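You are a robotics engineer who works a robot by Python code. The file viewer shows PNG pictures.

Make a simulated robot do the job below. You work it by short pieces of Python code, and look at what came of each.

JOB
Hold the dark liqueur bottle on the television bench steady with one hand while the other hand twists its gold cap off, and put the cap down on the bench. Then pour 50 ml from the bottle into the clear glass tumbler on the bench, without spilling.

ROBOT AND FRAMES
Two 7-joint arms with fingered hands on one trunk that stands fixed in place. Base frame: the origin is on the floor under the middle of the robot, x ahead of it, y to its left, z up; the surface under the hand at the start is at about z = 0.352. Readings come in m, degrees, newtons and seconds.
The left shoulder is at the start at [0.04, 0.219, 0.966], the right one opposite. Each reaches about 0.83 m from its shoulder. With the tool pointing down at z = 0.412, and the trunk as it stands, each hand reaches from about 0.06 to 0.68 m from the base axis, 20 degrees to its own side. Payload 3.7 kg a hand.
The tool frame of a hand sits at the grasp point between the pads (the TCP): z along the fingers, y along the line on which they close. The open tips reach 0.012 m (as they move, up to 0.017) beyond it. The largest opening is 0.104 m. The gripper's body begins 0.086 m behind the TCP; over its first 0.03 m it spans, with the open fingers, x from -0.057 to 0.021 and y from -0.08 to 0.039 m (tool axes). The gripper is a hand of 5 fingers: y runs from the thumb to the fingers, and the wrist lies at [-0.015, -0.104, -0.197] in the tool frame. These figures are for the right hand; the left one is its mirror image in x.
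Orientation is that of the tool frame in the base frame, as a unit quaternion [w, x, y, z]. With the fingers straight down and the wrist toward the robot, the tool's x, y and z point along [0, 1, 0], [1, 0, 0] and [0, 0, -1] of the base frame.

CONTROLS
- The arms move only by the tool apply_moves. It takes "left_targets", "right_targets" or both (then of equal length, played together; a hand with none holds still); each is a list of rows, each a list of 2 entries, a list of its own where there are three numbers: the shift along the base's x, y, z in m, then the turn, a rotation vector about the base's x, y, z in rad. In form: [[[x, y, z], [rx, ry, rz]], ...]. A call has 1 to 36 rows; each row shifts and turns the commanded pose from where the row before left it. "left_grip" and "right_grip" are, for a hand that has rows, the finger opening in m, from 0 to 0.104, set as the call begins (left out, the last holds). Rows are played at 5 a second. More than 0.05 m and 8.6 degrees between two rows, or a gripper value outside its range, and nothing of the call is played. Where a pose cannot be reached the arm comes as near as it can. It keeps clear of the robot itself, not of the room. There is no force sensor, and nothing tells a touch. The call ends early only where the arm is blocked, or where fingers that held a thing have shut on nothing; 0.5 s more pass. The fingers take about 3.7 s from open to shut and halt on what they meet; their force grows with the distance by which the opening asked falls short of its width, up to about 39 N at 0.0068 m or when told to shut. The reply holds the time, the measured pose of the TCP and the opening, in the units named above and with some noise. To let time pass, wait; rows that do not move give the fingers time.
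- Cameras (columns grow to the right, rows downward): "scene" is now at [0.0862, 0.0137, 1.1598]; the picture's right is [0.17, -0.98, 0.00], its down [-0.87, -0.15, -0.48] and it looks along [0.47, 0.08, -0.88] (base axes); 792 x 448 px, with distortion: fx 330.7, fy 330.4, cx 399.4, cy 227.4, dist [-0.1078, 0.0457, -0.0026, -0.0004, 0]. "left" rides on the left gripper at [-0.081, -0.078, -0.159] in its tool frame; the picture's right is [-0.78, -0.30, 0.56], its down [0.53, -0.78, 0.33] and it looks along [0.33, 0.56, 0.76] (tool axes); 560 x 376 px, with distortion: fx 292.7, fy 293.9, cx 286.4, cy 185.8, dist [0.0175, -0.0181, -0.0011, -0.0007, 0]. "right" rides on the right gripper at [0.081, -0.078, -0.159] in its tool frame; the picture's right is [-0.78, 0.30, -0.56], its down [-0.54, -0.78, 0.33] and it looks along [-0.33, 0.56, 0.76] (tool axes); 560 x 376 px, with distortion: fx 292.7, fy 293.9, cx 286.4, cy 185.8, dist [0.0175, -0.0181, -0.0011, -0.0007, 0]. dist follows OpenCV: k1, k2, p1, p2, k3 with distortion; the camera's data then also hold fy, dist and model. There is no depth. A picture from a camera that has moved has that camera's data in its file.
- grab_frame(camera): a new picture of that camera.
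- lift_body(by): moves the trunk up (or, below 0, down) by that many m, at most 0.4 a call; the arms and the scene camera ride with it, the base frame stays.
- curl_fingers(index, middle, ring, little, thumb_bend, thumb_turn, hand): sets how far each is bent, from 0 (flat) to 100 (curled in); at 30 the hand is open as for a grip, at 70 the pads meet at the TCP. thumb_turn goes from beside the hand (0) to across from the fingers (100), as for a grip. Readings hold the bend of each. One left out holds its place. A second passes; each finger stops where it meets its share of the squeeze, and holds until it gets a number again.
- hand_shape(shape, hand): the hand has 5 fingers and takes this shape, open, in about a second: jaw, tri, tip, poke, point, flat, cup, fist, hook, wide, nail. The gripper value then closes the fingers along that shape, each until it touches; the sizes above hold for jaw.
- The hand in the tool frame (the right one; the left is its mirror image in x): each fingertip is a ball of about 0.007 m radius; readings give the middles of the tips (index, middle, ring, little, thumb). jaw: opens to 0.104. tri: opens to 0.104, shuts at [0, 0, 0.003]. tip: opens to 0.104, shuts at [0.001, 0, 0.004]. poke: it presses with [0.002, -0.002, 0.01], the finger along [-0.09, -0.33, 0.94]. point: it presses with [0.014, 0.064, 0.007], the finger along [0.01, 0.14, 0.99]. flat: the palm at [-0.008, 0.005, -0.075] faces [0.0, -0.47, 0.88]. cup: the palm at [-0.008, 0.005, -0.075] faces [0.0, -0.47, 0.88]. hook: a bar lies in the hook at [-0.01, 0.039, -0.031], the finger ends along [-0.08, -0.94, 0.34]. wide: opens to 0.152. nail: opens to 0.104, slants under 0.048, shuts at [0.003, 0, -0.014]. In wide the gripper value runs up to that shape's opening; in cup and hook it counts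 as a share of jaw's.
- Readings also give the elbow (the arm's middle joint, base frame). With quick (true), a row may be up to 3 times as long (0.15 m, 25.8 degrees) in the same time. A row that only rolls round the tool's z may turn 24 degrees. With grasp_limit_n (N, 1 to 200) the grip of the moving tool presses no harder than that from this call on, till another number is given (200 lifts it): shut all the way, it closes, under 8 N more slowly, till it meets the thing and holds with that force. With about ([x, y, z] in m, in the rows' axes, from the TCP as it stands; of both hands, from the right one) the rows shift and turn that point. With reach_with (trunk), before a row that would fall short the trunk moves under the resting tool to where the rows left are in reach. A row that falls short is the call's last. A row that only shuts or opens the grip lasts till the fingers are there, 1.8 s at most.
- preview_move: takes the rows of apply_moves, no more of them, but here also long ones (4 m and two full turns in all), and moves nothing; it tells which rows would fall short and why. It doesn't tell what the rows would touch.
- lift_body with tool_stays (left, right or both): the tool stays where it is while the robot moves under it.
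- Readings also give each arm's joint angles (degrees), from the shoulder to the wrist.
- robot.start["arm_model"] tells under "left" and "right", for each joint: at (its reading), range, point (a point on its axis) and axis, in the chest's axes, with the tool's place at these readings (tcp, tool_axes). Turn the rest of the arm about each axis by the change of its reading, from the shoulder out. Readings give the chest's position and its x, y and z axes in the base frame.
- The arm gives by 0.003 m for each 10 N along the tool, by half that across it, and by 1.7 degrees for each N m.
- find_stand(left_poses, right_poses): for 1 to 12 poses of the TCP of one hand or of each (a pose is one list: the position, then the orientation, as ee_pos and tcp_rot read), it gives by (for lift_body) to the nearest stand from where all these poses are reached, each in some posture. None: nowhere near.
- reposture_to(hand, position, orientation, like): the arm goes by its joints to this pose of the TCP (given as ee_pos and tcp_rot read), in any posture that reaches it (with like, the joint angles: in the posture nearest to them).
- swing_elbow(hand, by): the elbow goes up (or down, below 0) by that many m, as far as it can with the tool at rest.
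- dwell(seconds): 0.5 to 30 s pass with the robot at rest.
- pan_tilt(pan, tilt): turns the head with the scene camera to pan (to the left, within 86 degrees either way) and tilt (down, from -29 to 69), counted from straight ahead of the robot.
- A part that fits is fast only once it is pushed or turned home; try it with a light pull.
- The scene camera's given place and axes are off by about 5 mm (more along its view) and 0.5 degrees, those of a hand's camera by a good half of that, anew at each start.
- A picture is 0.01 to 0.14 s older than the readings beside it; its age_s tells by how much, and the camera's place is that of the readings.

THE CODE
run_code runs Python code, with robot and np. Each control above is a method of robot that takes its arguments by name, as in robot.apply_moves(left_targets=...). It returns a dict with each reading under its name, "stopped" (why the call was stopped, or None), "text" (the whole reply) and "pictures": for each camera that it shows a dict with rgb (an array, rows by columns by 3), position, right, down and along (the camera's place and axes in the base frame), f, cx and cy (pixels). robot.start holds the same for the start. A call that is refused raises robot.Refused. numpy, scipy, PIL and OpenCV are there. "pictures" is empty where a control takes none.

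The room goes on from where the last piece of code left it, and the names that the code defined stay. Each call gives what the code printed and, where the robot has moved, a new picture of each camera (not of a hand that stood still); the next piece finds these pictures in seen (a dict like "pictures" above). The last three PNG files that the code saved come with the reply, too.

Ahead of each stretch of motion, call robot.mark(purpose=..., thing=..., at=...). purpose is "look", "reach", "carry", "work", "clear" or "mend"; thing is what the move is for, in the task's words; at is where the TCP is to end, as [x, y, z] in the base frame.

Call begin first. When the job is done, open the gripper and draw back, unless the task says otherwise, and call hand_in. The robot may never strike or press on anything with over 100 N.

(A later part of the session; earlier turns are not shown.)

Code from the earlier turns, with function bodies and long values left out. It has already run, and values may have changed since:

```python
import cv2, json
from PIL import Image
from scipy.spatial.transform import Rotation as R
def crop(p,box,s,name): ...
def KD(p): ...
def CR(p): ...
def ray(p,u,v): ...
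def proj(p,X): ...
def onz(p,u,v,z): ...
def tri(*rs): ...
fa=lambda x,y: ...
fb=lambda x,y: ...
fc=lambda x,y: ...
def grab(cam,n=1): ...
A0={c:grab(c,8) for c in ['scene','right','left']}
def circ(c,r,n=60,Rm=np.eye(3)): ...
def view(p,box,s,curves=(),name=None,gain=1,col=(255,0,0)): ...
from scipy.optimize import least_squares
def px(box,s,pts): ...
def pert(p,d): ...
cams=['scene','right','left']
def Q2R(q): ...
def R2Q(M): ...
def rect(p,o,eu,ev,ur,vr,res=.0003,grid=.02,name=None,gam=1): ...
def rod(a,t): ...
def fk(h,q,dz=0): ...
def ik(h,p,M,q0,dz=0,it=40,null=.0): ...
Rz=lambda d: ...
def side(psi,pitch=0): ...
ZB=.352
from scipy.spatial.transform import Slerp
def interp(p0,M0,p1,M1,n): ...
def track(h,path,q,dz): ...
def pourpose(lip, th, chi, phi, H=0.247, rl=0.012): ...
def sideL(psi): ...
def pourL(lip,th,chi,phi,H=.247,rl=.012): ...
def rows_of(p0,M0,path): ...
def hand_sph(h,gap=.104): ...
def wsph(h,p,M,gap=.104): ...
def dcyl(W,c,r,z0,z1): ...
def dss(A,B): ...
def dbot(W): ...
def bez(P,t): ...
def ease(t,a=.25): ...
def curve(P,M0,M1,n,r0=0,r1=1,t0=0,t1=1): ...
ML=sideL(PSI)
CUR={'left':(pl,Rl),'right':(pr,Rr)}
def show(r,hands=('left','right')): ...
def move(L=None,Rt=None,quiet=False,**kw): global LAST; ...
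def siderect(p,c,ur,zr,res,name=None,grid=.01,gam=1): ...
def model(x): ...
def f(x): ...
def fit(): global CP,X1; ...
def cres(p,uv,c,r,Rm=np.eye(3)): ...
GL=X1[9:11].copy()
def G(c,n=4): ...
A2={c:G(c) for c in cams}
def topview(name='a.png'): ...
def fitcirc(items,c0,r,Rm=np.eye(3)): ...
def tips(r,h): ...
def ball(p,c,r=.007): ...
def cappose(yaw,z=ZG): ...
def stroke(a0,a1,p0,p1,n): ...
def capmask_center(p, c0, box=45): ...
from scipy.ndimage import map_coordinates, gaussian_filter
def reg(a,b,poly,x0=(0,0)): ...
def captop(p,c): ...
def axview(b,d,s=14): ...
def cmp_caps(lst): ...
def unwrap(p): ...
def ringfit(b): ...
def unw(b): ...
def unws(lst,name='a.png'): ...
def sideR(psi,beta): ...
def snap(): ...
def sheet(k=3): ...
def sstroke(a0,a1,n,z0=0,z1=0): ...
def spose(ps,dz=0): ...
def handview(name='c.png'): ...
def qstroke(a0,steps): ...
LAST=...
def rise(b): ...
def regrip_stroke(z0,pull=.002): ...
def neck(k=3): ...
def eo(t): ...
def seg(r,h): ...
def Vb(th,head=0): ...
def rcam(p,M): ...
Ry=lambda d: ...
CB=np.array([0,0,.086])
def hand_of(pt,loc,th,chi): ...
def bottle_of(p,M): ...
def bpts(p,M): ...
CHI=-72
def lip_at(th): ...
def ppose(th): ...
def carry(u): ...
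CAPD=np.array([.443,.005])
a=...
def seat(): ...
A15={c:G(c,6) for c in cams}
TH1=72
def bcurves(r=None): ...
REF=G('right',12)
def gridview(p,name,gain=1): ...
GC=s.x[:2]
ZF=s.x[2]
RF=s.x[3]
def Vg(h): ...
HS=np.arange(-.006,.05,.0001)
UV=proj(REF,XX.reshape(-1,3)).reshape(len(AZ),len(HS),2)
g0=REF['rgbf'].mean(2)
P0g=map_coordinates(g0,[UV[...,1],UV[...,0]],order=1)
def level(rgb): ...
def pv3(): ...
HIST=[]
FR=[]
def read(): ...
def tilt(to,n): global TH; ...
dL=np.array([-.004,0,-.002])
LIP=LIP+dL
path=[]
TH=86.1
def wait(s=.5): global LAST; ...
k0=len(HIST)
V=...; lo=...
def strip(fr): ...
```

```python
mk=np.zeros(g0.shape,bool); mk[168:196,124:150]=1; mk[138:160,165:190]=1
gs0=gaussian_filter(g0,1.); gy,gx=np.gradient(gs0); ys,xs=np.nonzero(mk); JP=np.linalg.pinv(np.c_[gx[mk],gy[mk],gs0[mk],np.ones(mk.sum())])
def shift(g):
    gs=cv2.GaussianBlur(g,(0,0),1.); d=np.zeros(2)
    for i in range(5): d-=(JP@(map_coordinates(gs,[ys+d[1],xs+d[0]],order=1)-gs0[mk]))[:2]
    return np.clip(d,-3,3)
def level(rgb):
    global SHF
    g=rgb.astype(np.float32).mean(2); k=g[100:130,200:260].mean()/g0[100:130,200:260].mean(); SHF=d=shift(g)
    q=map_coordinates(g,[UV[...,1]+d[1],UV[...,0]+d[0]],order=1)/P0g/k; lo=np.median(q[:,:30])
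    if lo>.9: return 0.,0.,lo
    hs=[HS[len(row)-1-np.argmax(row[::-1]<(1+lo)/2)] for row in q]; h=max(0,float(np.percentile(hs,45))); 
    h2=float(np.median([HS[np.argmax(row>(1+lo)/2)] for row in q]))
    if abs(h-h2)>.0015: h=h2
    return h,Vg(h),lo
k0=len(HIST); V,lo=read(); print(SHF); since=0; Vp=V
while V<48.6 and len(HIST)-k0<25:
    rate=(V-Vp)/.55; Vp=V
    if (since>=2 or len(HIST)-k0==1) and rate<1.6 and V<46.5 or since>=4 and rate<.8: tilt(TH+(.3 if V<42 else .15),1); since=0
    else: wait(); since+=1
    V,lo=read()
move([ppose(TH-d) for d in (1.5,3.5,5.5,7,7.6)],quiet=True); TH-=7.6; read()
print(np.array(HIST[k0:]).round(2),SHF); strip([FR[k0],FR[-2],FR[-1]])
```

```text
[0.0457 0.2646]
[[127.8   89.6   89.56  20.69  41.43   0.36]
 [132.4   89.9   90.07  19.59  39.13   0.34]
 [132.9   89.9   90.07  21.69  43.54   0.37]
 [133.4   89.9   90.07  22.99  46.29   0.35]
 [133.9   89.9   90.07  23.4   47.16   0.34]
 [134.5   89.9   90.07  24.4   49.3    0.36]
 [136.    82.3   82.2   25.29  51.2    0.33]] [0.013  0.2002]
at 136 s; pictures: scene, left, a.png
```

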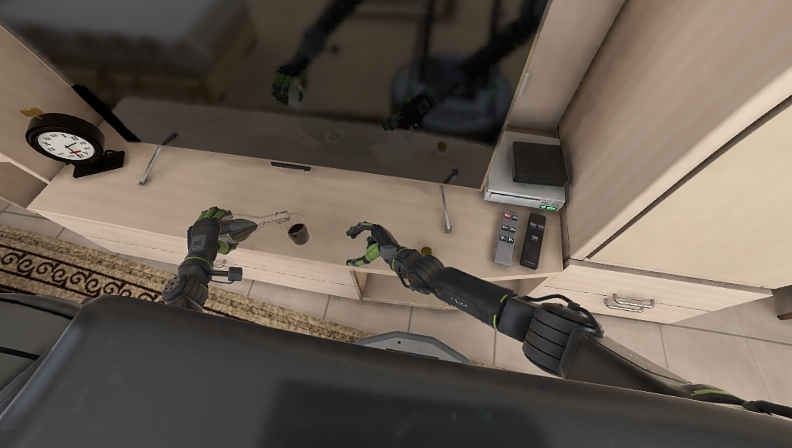

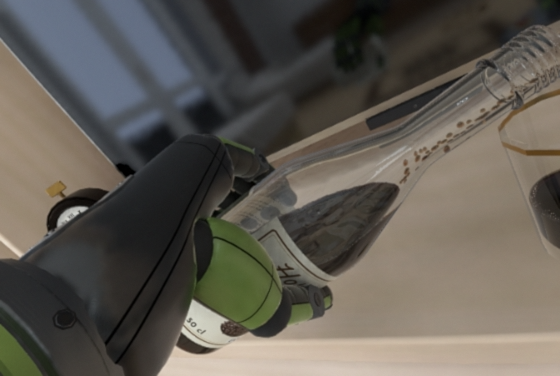

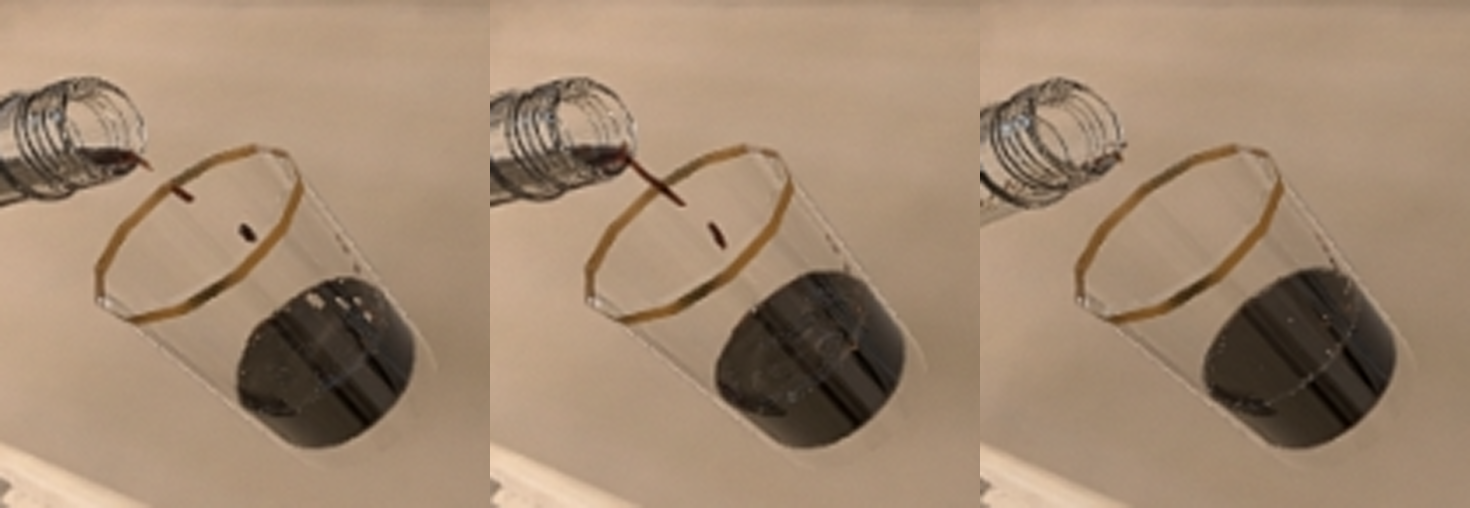

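```python
A18={c:G(c,10) for c in cams}; print(level(A18['right']['rgb']),SHF)
from scipy.spatial import ConvexHull
def edgepts(p,c,rmax):
    g=p['rgbf'].mean(2); out=[]
    for a in np.radians(np.arange(0,360,5)):
        t=np.arange(rmax,3,-.05); v=map_coordinates(g,[c[1]+t*np.sin(a),c[0]+t*np.cos(a)],order=1); i=np.argmax(v<.68*v[:40].mean())
        if i<60 or i>len(v)-70: continue
        hi=v[i-60:i-40].mean(); lo=v[i+40:i+60].mean(); j=i-40+np.argmax(v[i-40:]<(hi+lo)/2); out.append(c+t[j]*np.array([np.cos(a),np.sin(a)]))
    return np.array(out)
ER=edgepts(A18['right'],proj(REF,np.r_[GC,.3755])[0],38)-SHF
def sil(p,pts,x):
    eq=ConvexHull(proj(p,np.r_[circ([x[0],x[1],x[2]],x[3],90),circ([x[0],x[1],x[4]],x[5],90)])).equations; return (pts@eq[:,:2].T+eq[:,2]).max(1)
s=least_squares(lambda x:np.r_[sil(REF,ER,x),(x[1]-GC[1])/.0003],[*GC,ZF,RF,.388,.026],x_scale=.001,loss='soft_l1',f_scale=.3); x=s.x
print(x,'rms',np.sqrt(np.mean(s.fun**2)),'V',np.pi*(x[4]-x[2])*(x[3]**2+x[3]*x[5]+x[5]**2)/3*1e6)
lc=[circ([x[0],x[1],x[2]],x[3]),circ([x[0],x[1],x[4]],x[5])]
view(A18['right'],(95,95,245,255),7,lc,name='a.png')
view(A18['scene'],(225,180,345,270),9,lc,name='b.png')
view(A18['left'],(460,10,560,280),4,lc,name='c.png'); b=seat()
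```

```text
(0.025200000000000083, np.float64(51.00979613117068), np.float64(0.3350118771247892)) [-0.1267  0.2141]
[0.4331 0.3477 0.3628 0.0256 0.3878 0.0269] rms 1.0043932720134294 V 54.13726091601116
seat [array([-4.9, -7.6]), array([ 3.1, -1.8]), array([3.8, 3.5])] [48.0, 49.0, 49.0, 45.0, 55.0, 99.0] [[-4.6, 35.7, 4.4], [11.9, 35.5, 4.2], [28.0, 35.3, -0.6], [43.2, 41.3, -11.7], [-1.7, -35.8, 3.0]]
at 136 s; pictures: a.png, b.png, c.png
```

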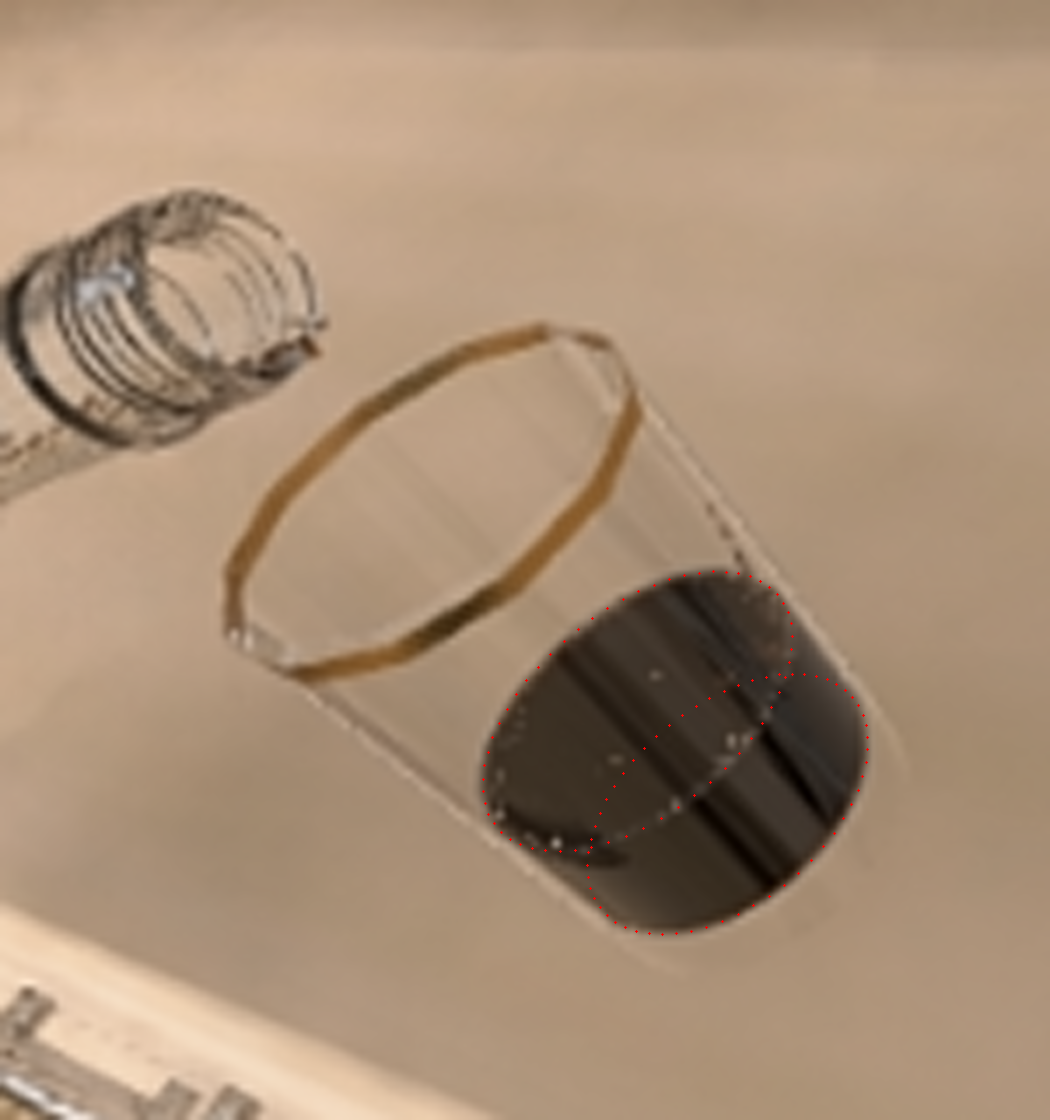

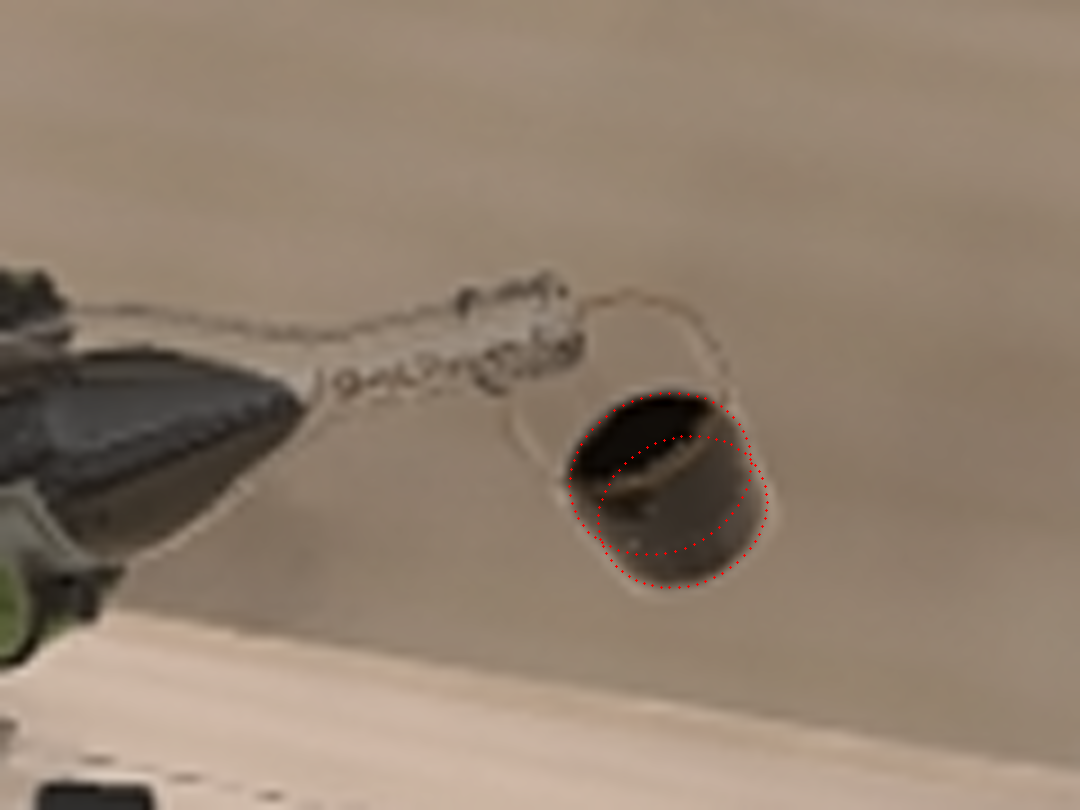

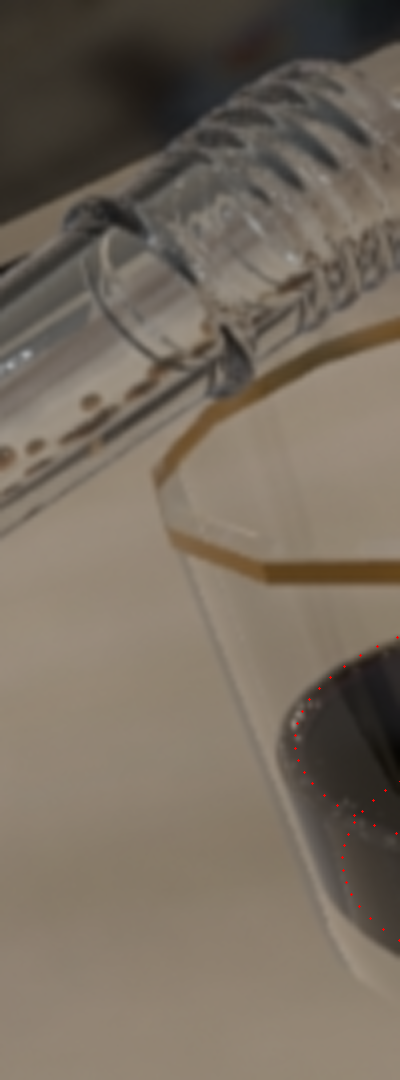

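```python
b1,Rb1=bottle_of(*ppose(TH1)); c1=b1+Rb1@CB; HOME=np.array([.437,.137,ZB]); c0=HOME+CB+[0,0,.02]
def carry(u):
    th=TH1*np.clip((u-.08)/.92,0,1)**1.15
    return hand_of(bez([c0,c0+[-.01,.0,.16],np.array([.385,.40,.60]),c1+[-.003,.008,.09],c1],u),CB,th,-83+(CHI+83)*u)
pathL=[ppose(t) for t in (81.3,79,75.7,72)]
n=29
for t in np.linspace(0,1,n+1)[1:]:
    e=(ease(.1+.9*t,.3)-ease(.1,.3))/(1-ease(.1,.3)); pathL.append(carry(1-e))
p0,M0=CUR['right']; PRE=np.array([.35,-.08,.58]); MRE=sideR(85,20)
pathR=curve([p0,p0+[-.01,-.07,.09],PRE],M0,MRE,len(pathL),r1=.6,t1=.6)
for (a,A),(b,B) in list(zip(pathL,pathR))[::3]+[(pathL[-1],pathR[-1])]:
    WL=np.vstack([wsph('left',a,A,.06),bpts(a,A)]); WR=wsph('right',b,B,.1)
    print(a.round(3),'glass %.3f zmin %.3f | LR %.3f Rcap %.3f'%(dcyl(WL,GL,.031,ZB,.437),(WL[:,2]-WL[:,3]).min(),dss(WL,WR),dcyl(WR,CAPD,.015,ZB,.378)))
rl=rows_of(*CUR['left'],pathL); rr=rows_of(p0,M0,pathR)
print(np.linalg.norm(rl,axis=2).max(0)); pv=robot.preview_move(left_targets=rl,right_targets=rr)['text']; print(pv)
mn=min(dcyl(np.vstack([wsph('left',a,A,.06),bpts(a,A)]),GL,.031,ZB,.437) for a,A in pathL[5:])
if pv.startswith('every') and mn>.03:
    robot.mark(purpose='carry',thing='liqueur bottle',at=[float(v) for v in pathL[-1][0]-[0,0,.02]])
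    move(pathL,pathR,right_grip=.1); b=seat(); bc=bcurves()
    A19={c:G(c,6) for c in cams}
    view(A19['scene'],(335,175,405,272),10,bc,name='a.png')
    Image.fromarray(np.hstack([siderect(a['left'],HOME[:2],(-.055,.065),(-.01,.29),.0003) for a in (A15,A19)])).save('b.png')
```

```text
[0.389 0.505 0.432] glass 0.013 zmin 0.397 | LR 0.142 Rcap 0.075
[0.387 0.51  0.426] glass 0.029 zmin 0.378 | LR 0.169 Rcap 0.078
[0.387 0.507 0.45 ] glass 0.066 zmin 0.394 | LR 0.212 Rcap 0.083
[0.388 0.489 0.487] glass 0.093 zmin 0.420 | LR 0.262 Rcap 0.093
[0.393 0.443 0.526] glass 0.088 zmin 0.450 | LR 0.306 Rcap 0.117
[0.402 0.375 0.555] glass 0.051 zmin 0.471 | LR 0.338 Rcap 0.157
[0.413 0.296 0.569] glass 0.047 zmin 0.481 | LR 0.328 Rcap 0.185
[0.426 0.217 0.563] glass 0.065 zmin 0.474 | LR 0.253 Rcap 0.187
[0.437 0.157 0.533] glass 0.086 zmin 0.446 | LR 0.198 Rcap 0.187
[0.443 0.131 0.494] glass 0.098 zmin 0.408 | LR 0.187 Rcap 0.187
[0.446 0.126 0.466] glass 0.102 zmin 0.380 | LR 0.194 Rcap 0.187
[0.446 0.126 0.46 ] glass 0.102 zmin 0.374 | LR 0.196 Rcap 0.187
[0.0275 0.0687]
every row is in reach
left fingertips at the last pose, as now bent (base frame): [[0.475, 0.147, 0.466], [0.475, 0.148, 0.449], [0.473, 0.151, 0.433], [0.47, 0.164, 0.418], [0.422, 0.101, 0.462]]
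right fingertips at the last pose, as now bent (base frame): [[0.387, -0.077, 0.587], [0.386, -0.083, 0.57], [0.337, -0.14, 0.575], [0.335, -0.15, 0.567], [0.312, -0.074, 0.579]]
t 143.1 stopped None chest [0.0001, -0.0001, 0.9694]
left [0.4462 0.127  0.4616] err mm [-0.1  0.9  1.8] deg [0.26 0.09 0.11] gap 0.0476 q [-5.7, -1.8, 0.2, 54.9, 163.0, -42.1, -80.2]
right [ 0.349  -0.0806  0.5804] err mm [-1.  -0.6  0.4] deg [0.03 0.36 0.11] gap 0.0967 q [-3.2, 49.9, -46.7, 109.0, -134.7, -4.7, -115.8]
seat [array([-6.2, -8.5]), array([ 1.5, -1.6]), array([3.2, 3.4])] [48.0, 49.0, 48.0, 45.0, 55.0, 99.0] [[-4.6, 35.7, 4.4], [11.9, 35.5, 4.2], [28.1, 36.6, 0.2], [43.2, 41.3, -11.7], [-1.7, -35.8, 3.0]]
tilt 0.27 lip [0.4383 0.1279 0.6228]
at 143 s; pictures: scene, right, left, a.png, b.png
```

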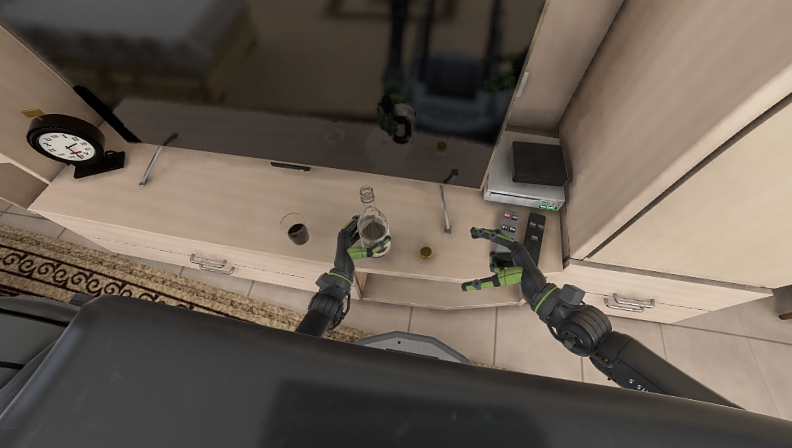

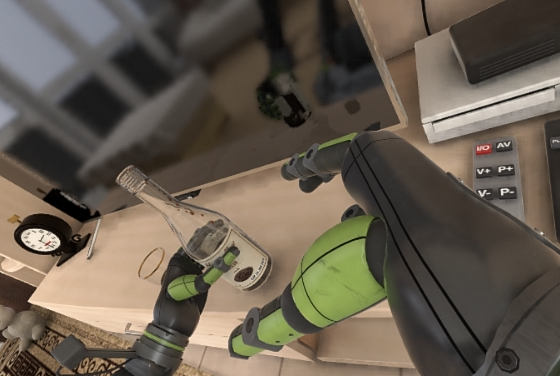

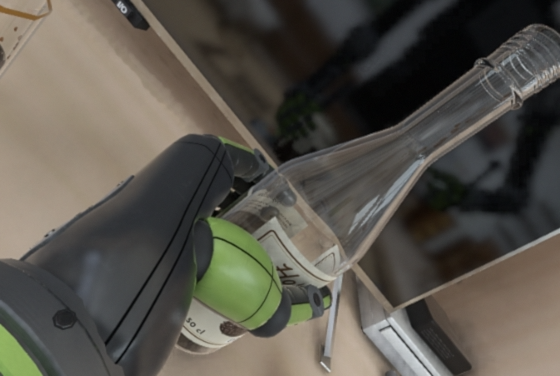

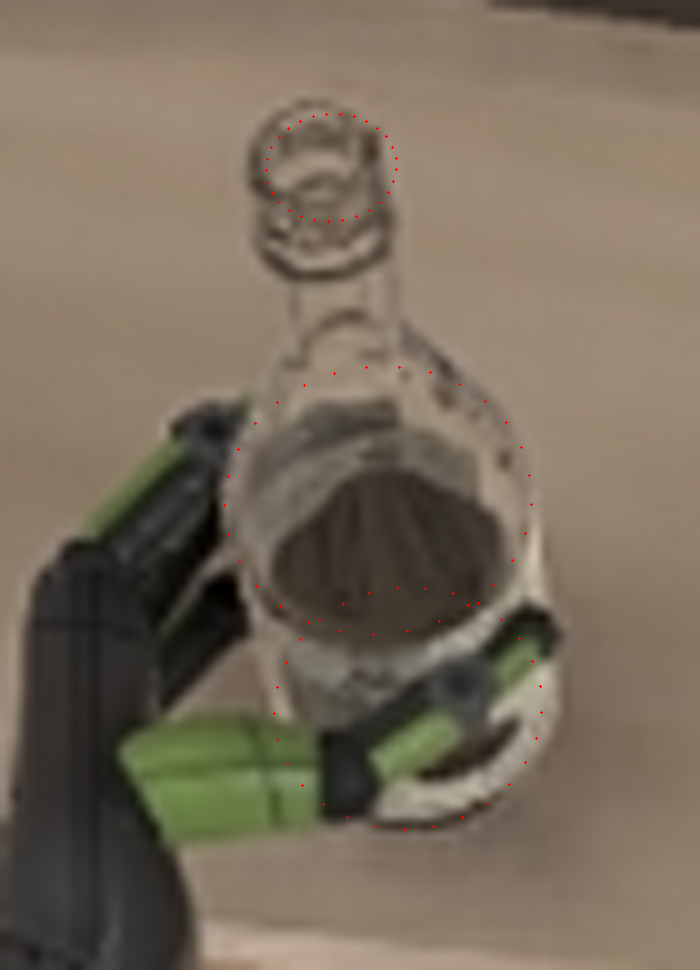

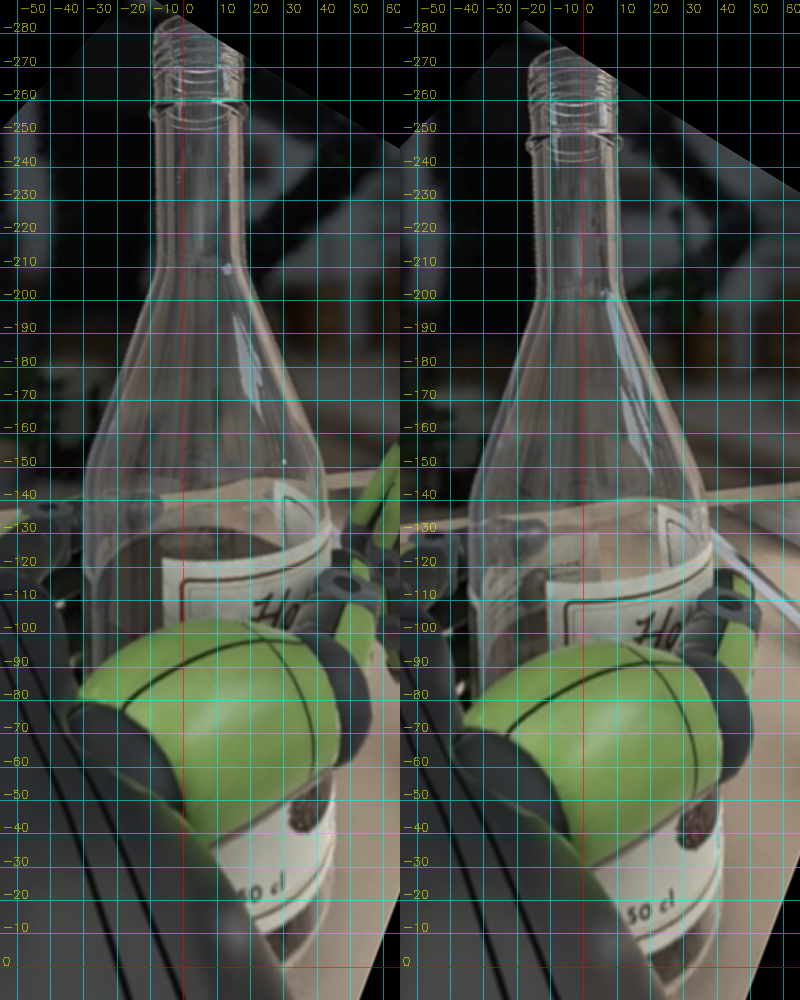

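```python
p0,M0=CUR['left']; M1=R.from_rotvec(np.radians([1.2,-.5,0])).as_matrix()@M0
sl=Slerp([0,1],R.from_matrix([M0,M1]))
move([(p0-[0,0,d],sl(min(1,d/.015)).as_matrix()) for d in (.003,.008,.013,.017,.0195,.021)]); b=seat(); bc=bcurves()
A20={c:G(c,6) for c in cams}
view(A20['right'],(100,150,300,310),5,[circ(HOME,.034)],name='a.png')
Image.fromarray(np.hstack([siderect(a['left'],HOME[:2],(-.055,.065),(-.04,.27),.0003) for a in (A2,A20)])).save('b.png')
```

```text
t 145.4 stopped None chest [0.0001, -0.0001, 0.9694]
left [0.4457 0.1267 0.4391] err mm [-0.6  0.6  0.3] deg [0.23 0.24 0.04] gap 0.0474 q [-1.5, -2.3, 1.9, 44.5, 162.5, -48.4, -82.8]
right [ 0.3491 -0.0807  0.5805] err mm [-0.9 -0.7  0.5] deg [0.03 0.36 0.11] gap 0.0967 q [-3.2, 49.9, -46.7, 109.0, -134.7, -4.7, -115.8]
seat [array([-6.7,  3.2]), array([ 2.7, -2.4]), array([5.6, 5.9])] [48.0, 49.0, 49.0, 45.0, 55.0, 98.0] [[-4.6, 35.7, 4.4], [12.7, 34.2, 4.2], [28.0, 34.3, 0.8], [44.0, 39.6, -11.5], [-2.8, -36.2, 3.1]]
tilt 1.46 lip [0.4368 0.1243 0.6003]
at 145 s; pictures: scene, left, a.png, b.png
```

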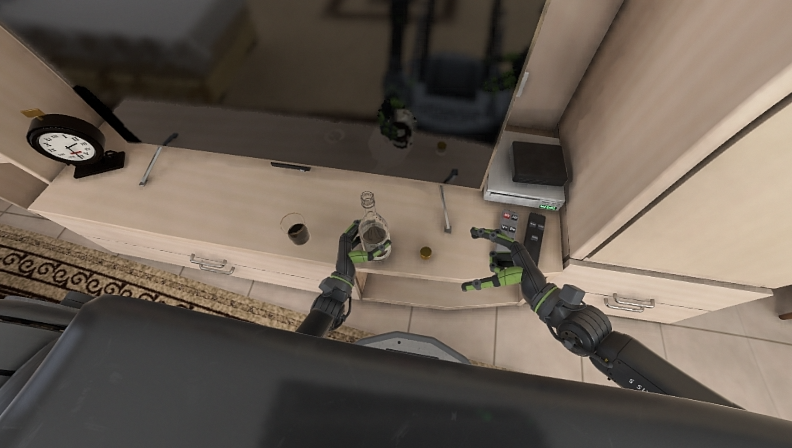

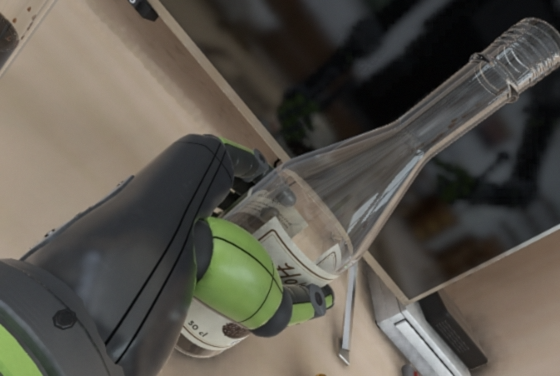

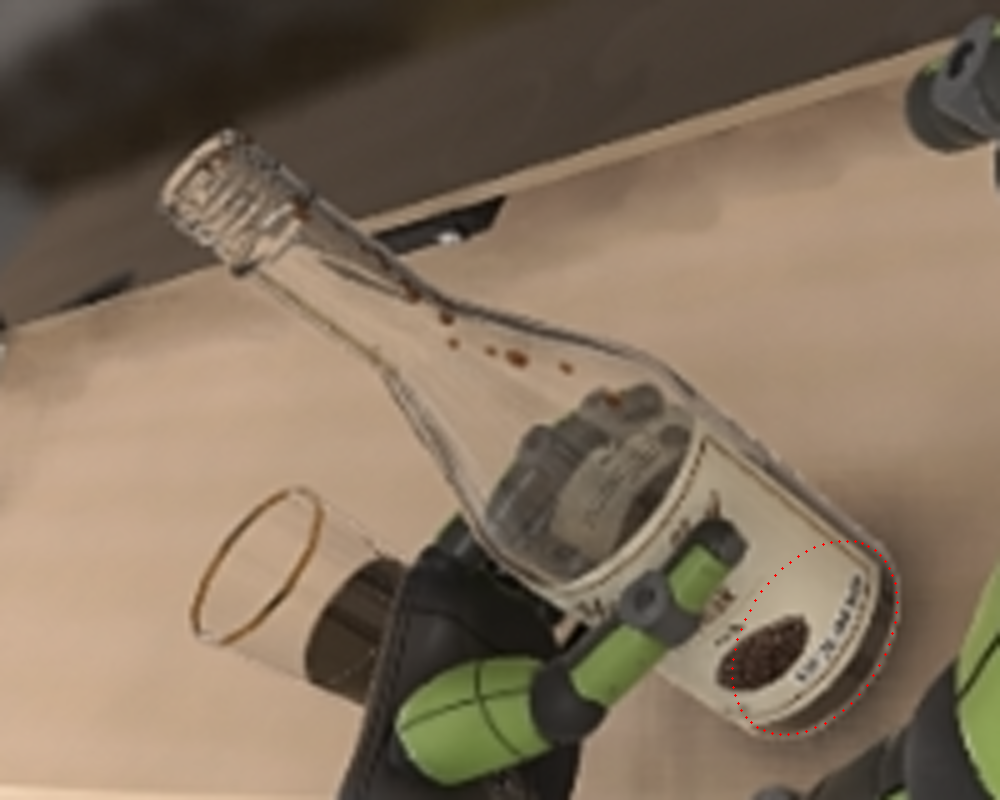

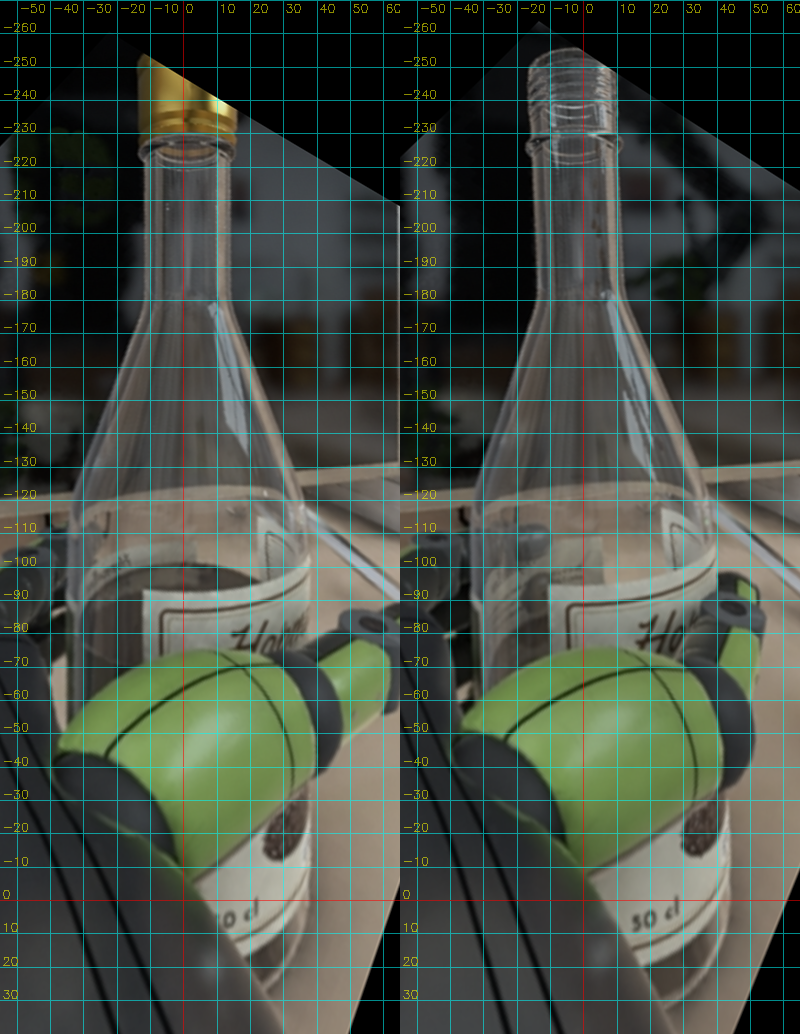

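```python
p0,M0=CUR['left']; PE=p0-.13*ML[:,2]+[-.02,-.015,.11]
path=curve([p0,p0-.07*ML[:,2],p0-.105*ML[:,2]+[0,0,.02],PE],M0,M0,12)
print([(round(dcyl(wsph('left',a,A),GL,.031,ZB,.437),3)) for a,A in path]); pv=robot.preview_move(left_targets=rows_of(p0,M0,path))['text']; print(pv)
robot.mark(purpose='clear',thing='liqueur bottle',at=[float(v) for v in PE])
move([CUR['left']],left_grip=.104)
if LAST['left_finger_gap']>.095 and pv.startswith('every'):
    A21=G('left',4)
    move(path)
    A22={c:G(c,8) for c in cams}
    Image.fromarray(np.hstack([siderect(a,HOME[:2],(-.045,.045),(.06,.125),.00013,gam=.7) for a in (A2['left'],A21)])).save('a.png')
    Image.fromarray(np.vstack([view(a['scene'],(200,130,580,300),3) for a in (A0,A22)])).save('b.png')
```

```text
[np.float64(0.099), np.float64(0.092), np.float64(0.082), np.float64(0.074), np.float64(0.066), np.float64(0.059), np.float64(0.056), np.float64(0.056), np.float64(0.062), np.float64(0.075), np.float64(0.086), np.float64(0.09)]
every row is in reach
left fingertips at the last pose, as now bent (base frame): [[0.368, 0.229, 0.555], [0.368, 0.229, 0.538], [0.366, 0.233, 0.523], [0.363, 0.245, 0.507], [0.315, 0.182, 0.551]]
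t 146.7 stopped None chest [-0.0003, -0.0002, 0.9694]
left [0.4457 0.1262 0.4403] err mm [-0.6  0.1  1.5] deg [ 0.1  -0.06  0.18] gap 0.0982 q [-1.3, -2.3, 2.0, 44.2, 162.5, -48.7, -82.9]
right [ 0.3488 -0.0807  0.5806] err mm [-1.2 -0.7  0.6] deg [0.12 0.35 0.1 ] gap 0.0967 q [-3.2, 49.9, -46.7, 108.9, -134.7, -4.8, -115.8]
t 149.6 stopped None chest [-0.0021, -0.0007, 0.97]
left [0.34   0.2091 0.5497] err mm [0.7 1.4 0.9] deg [0.24 0.06 0.11] gap 0.0981 q [-32.3, 3.7, 8.6, 92.5, 151.4, -35.4, -60.4]
right [ 0.3487 -0.0805  0.5808] err mm [-1.3 -0.5  0.8] deg [0.03 0.36 0.11] gap 0.0967 q [-3.1, 49.9, -46.7, 109.0, -134.7, -4.7, -115.8]
at 150 s; pictures: scene, left, a.png, b.png
```

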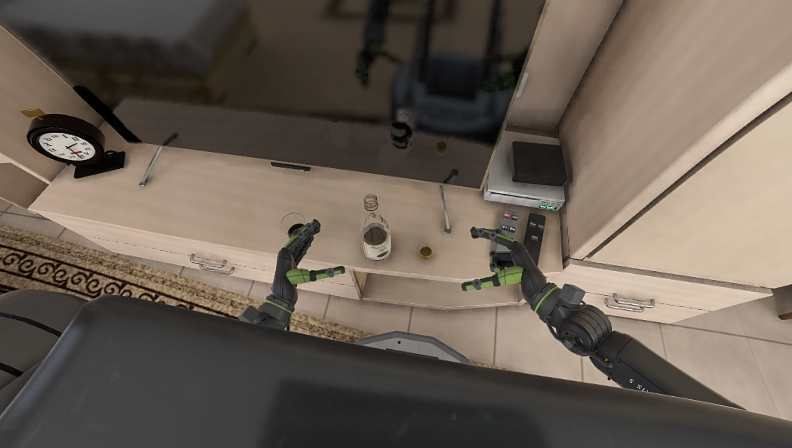

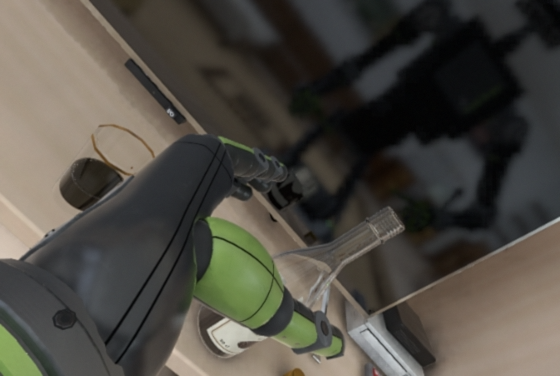

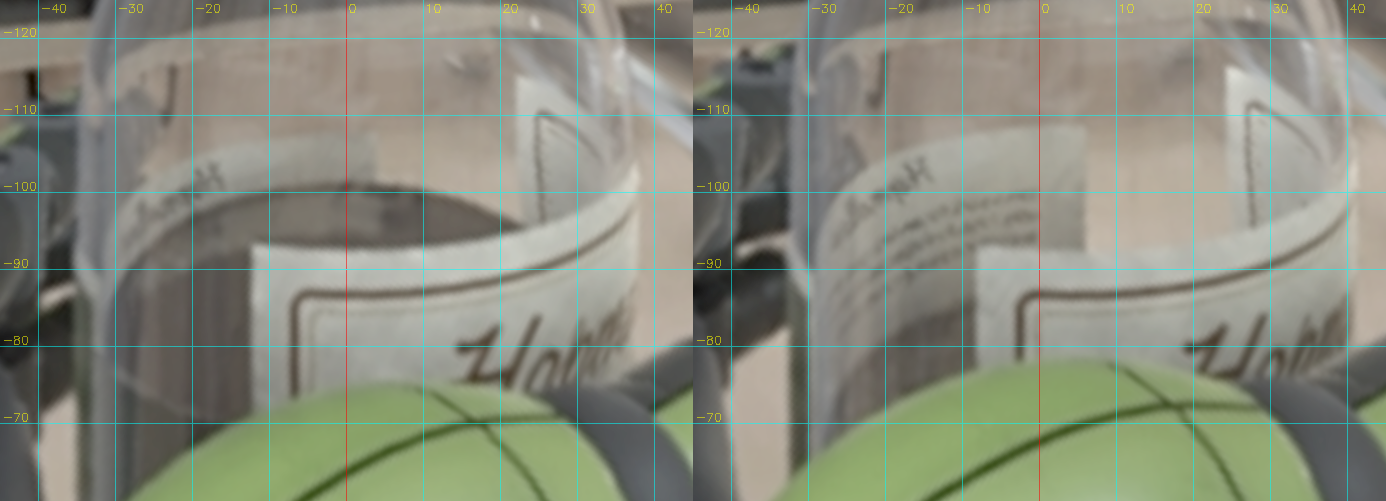

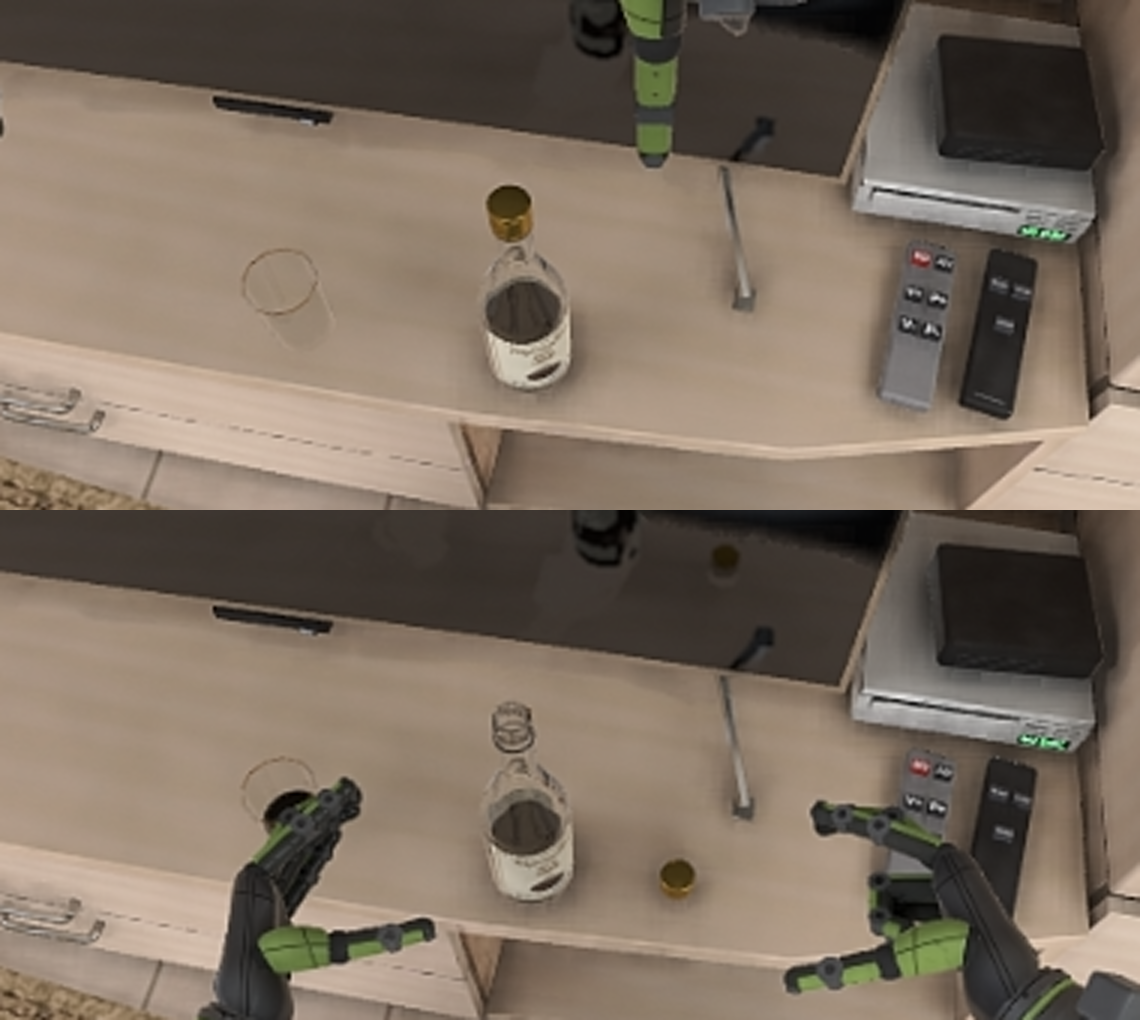

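Request:
hand_in()

```text
Handed in.
```

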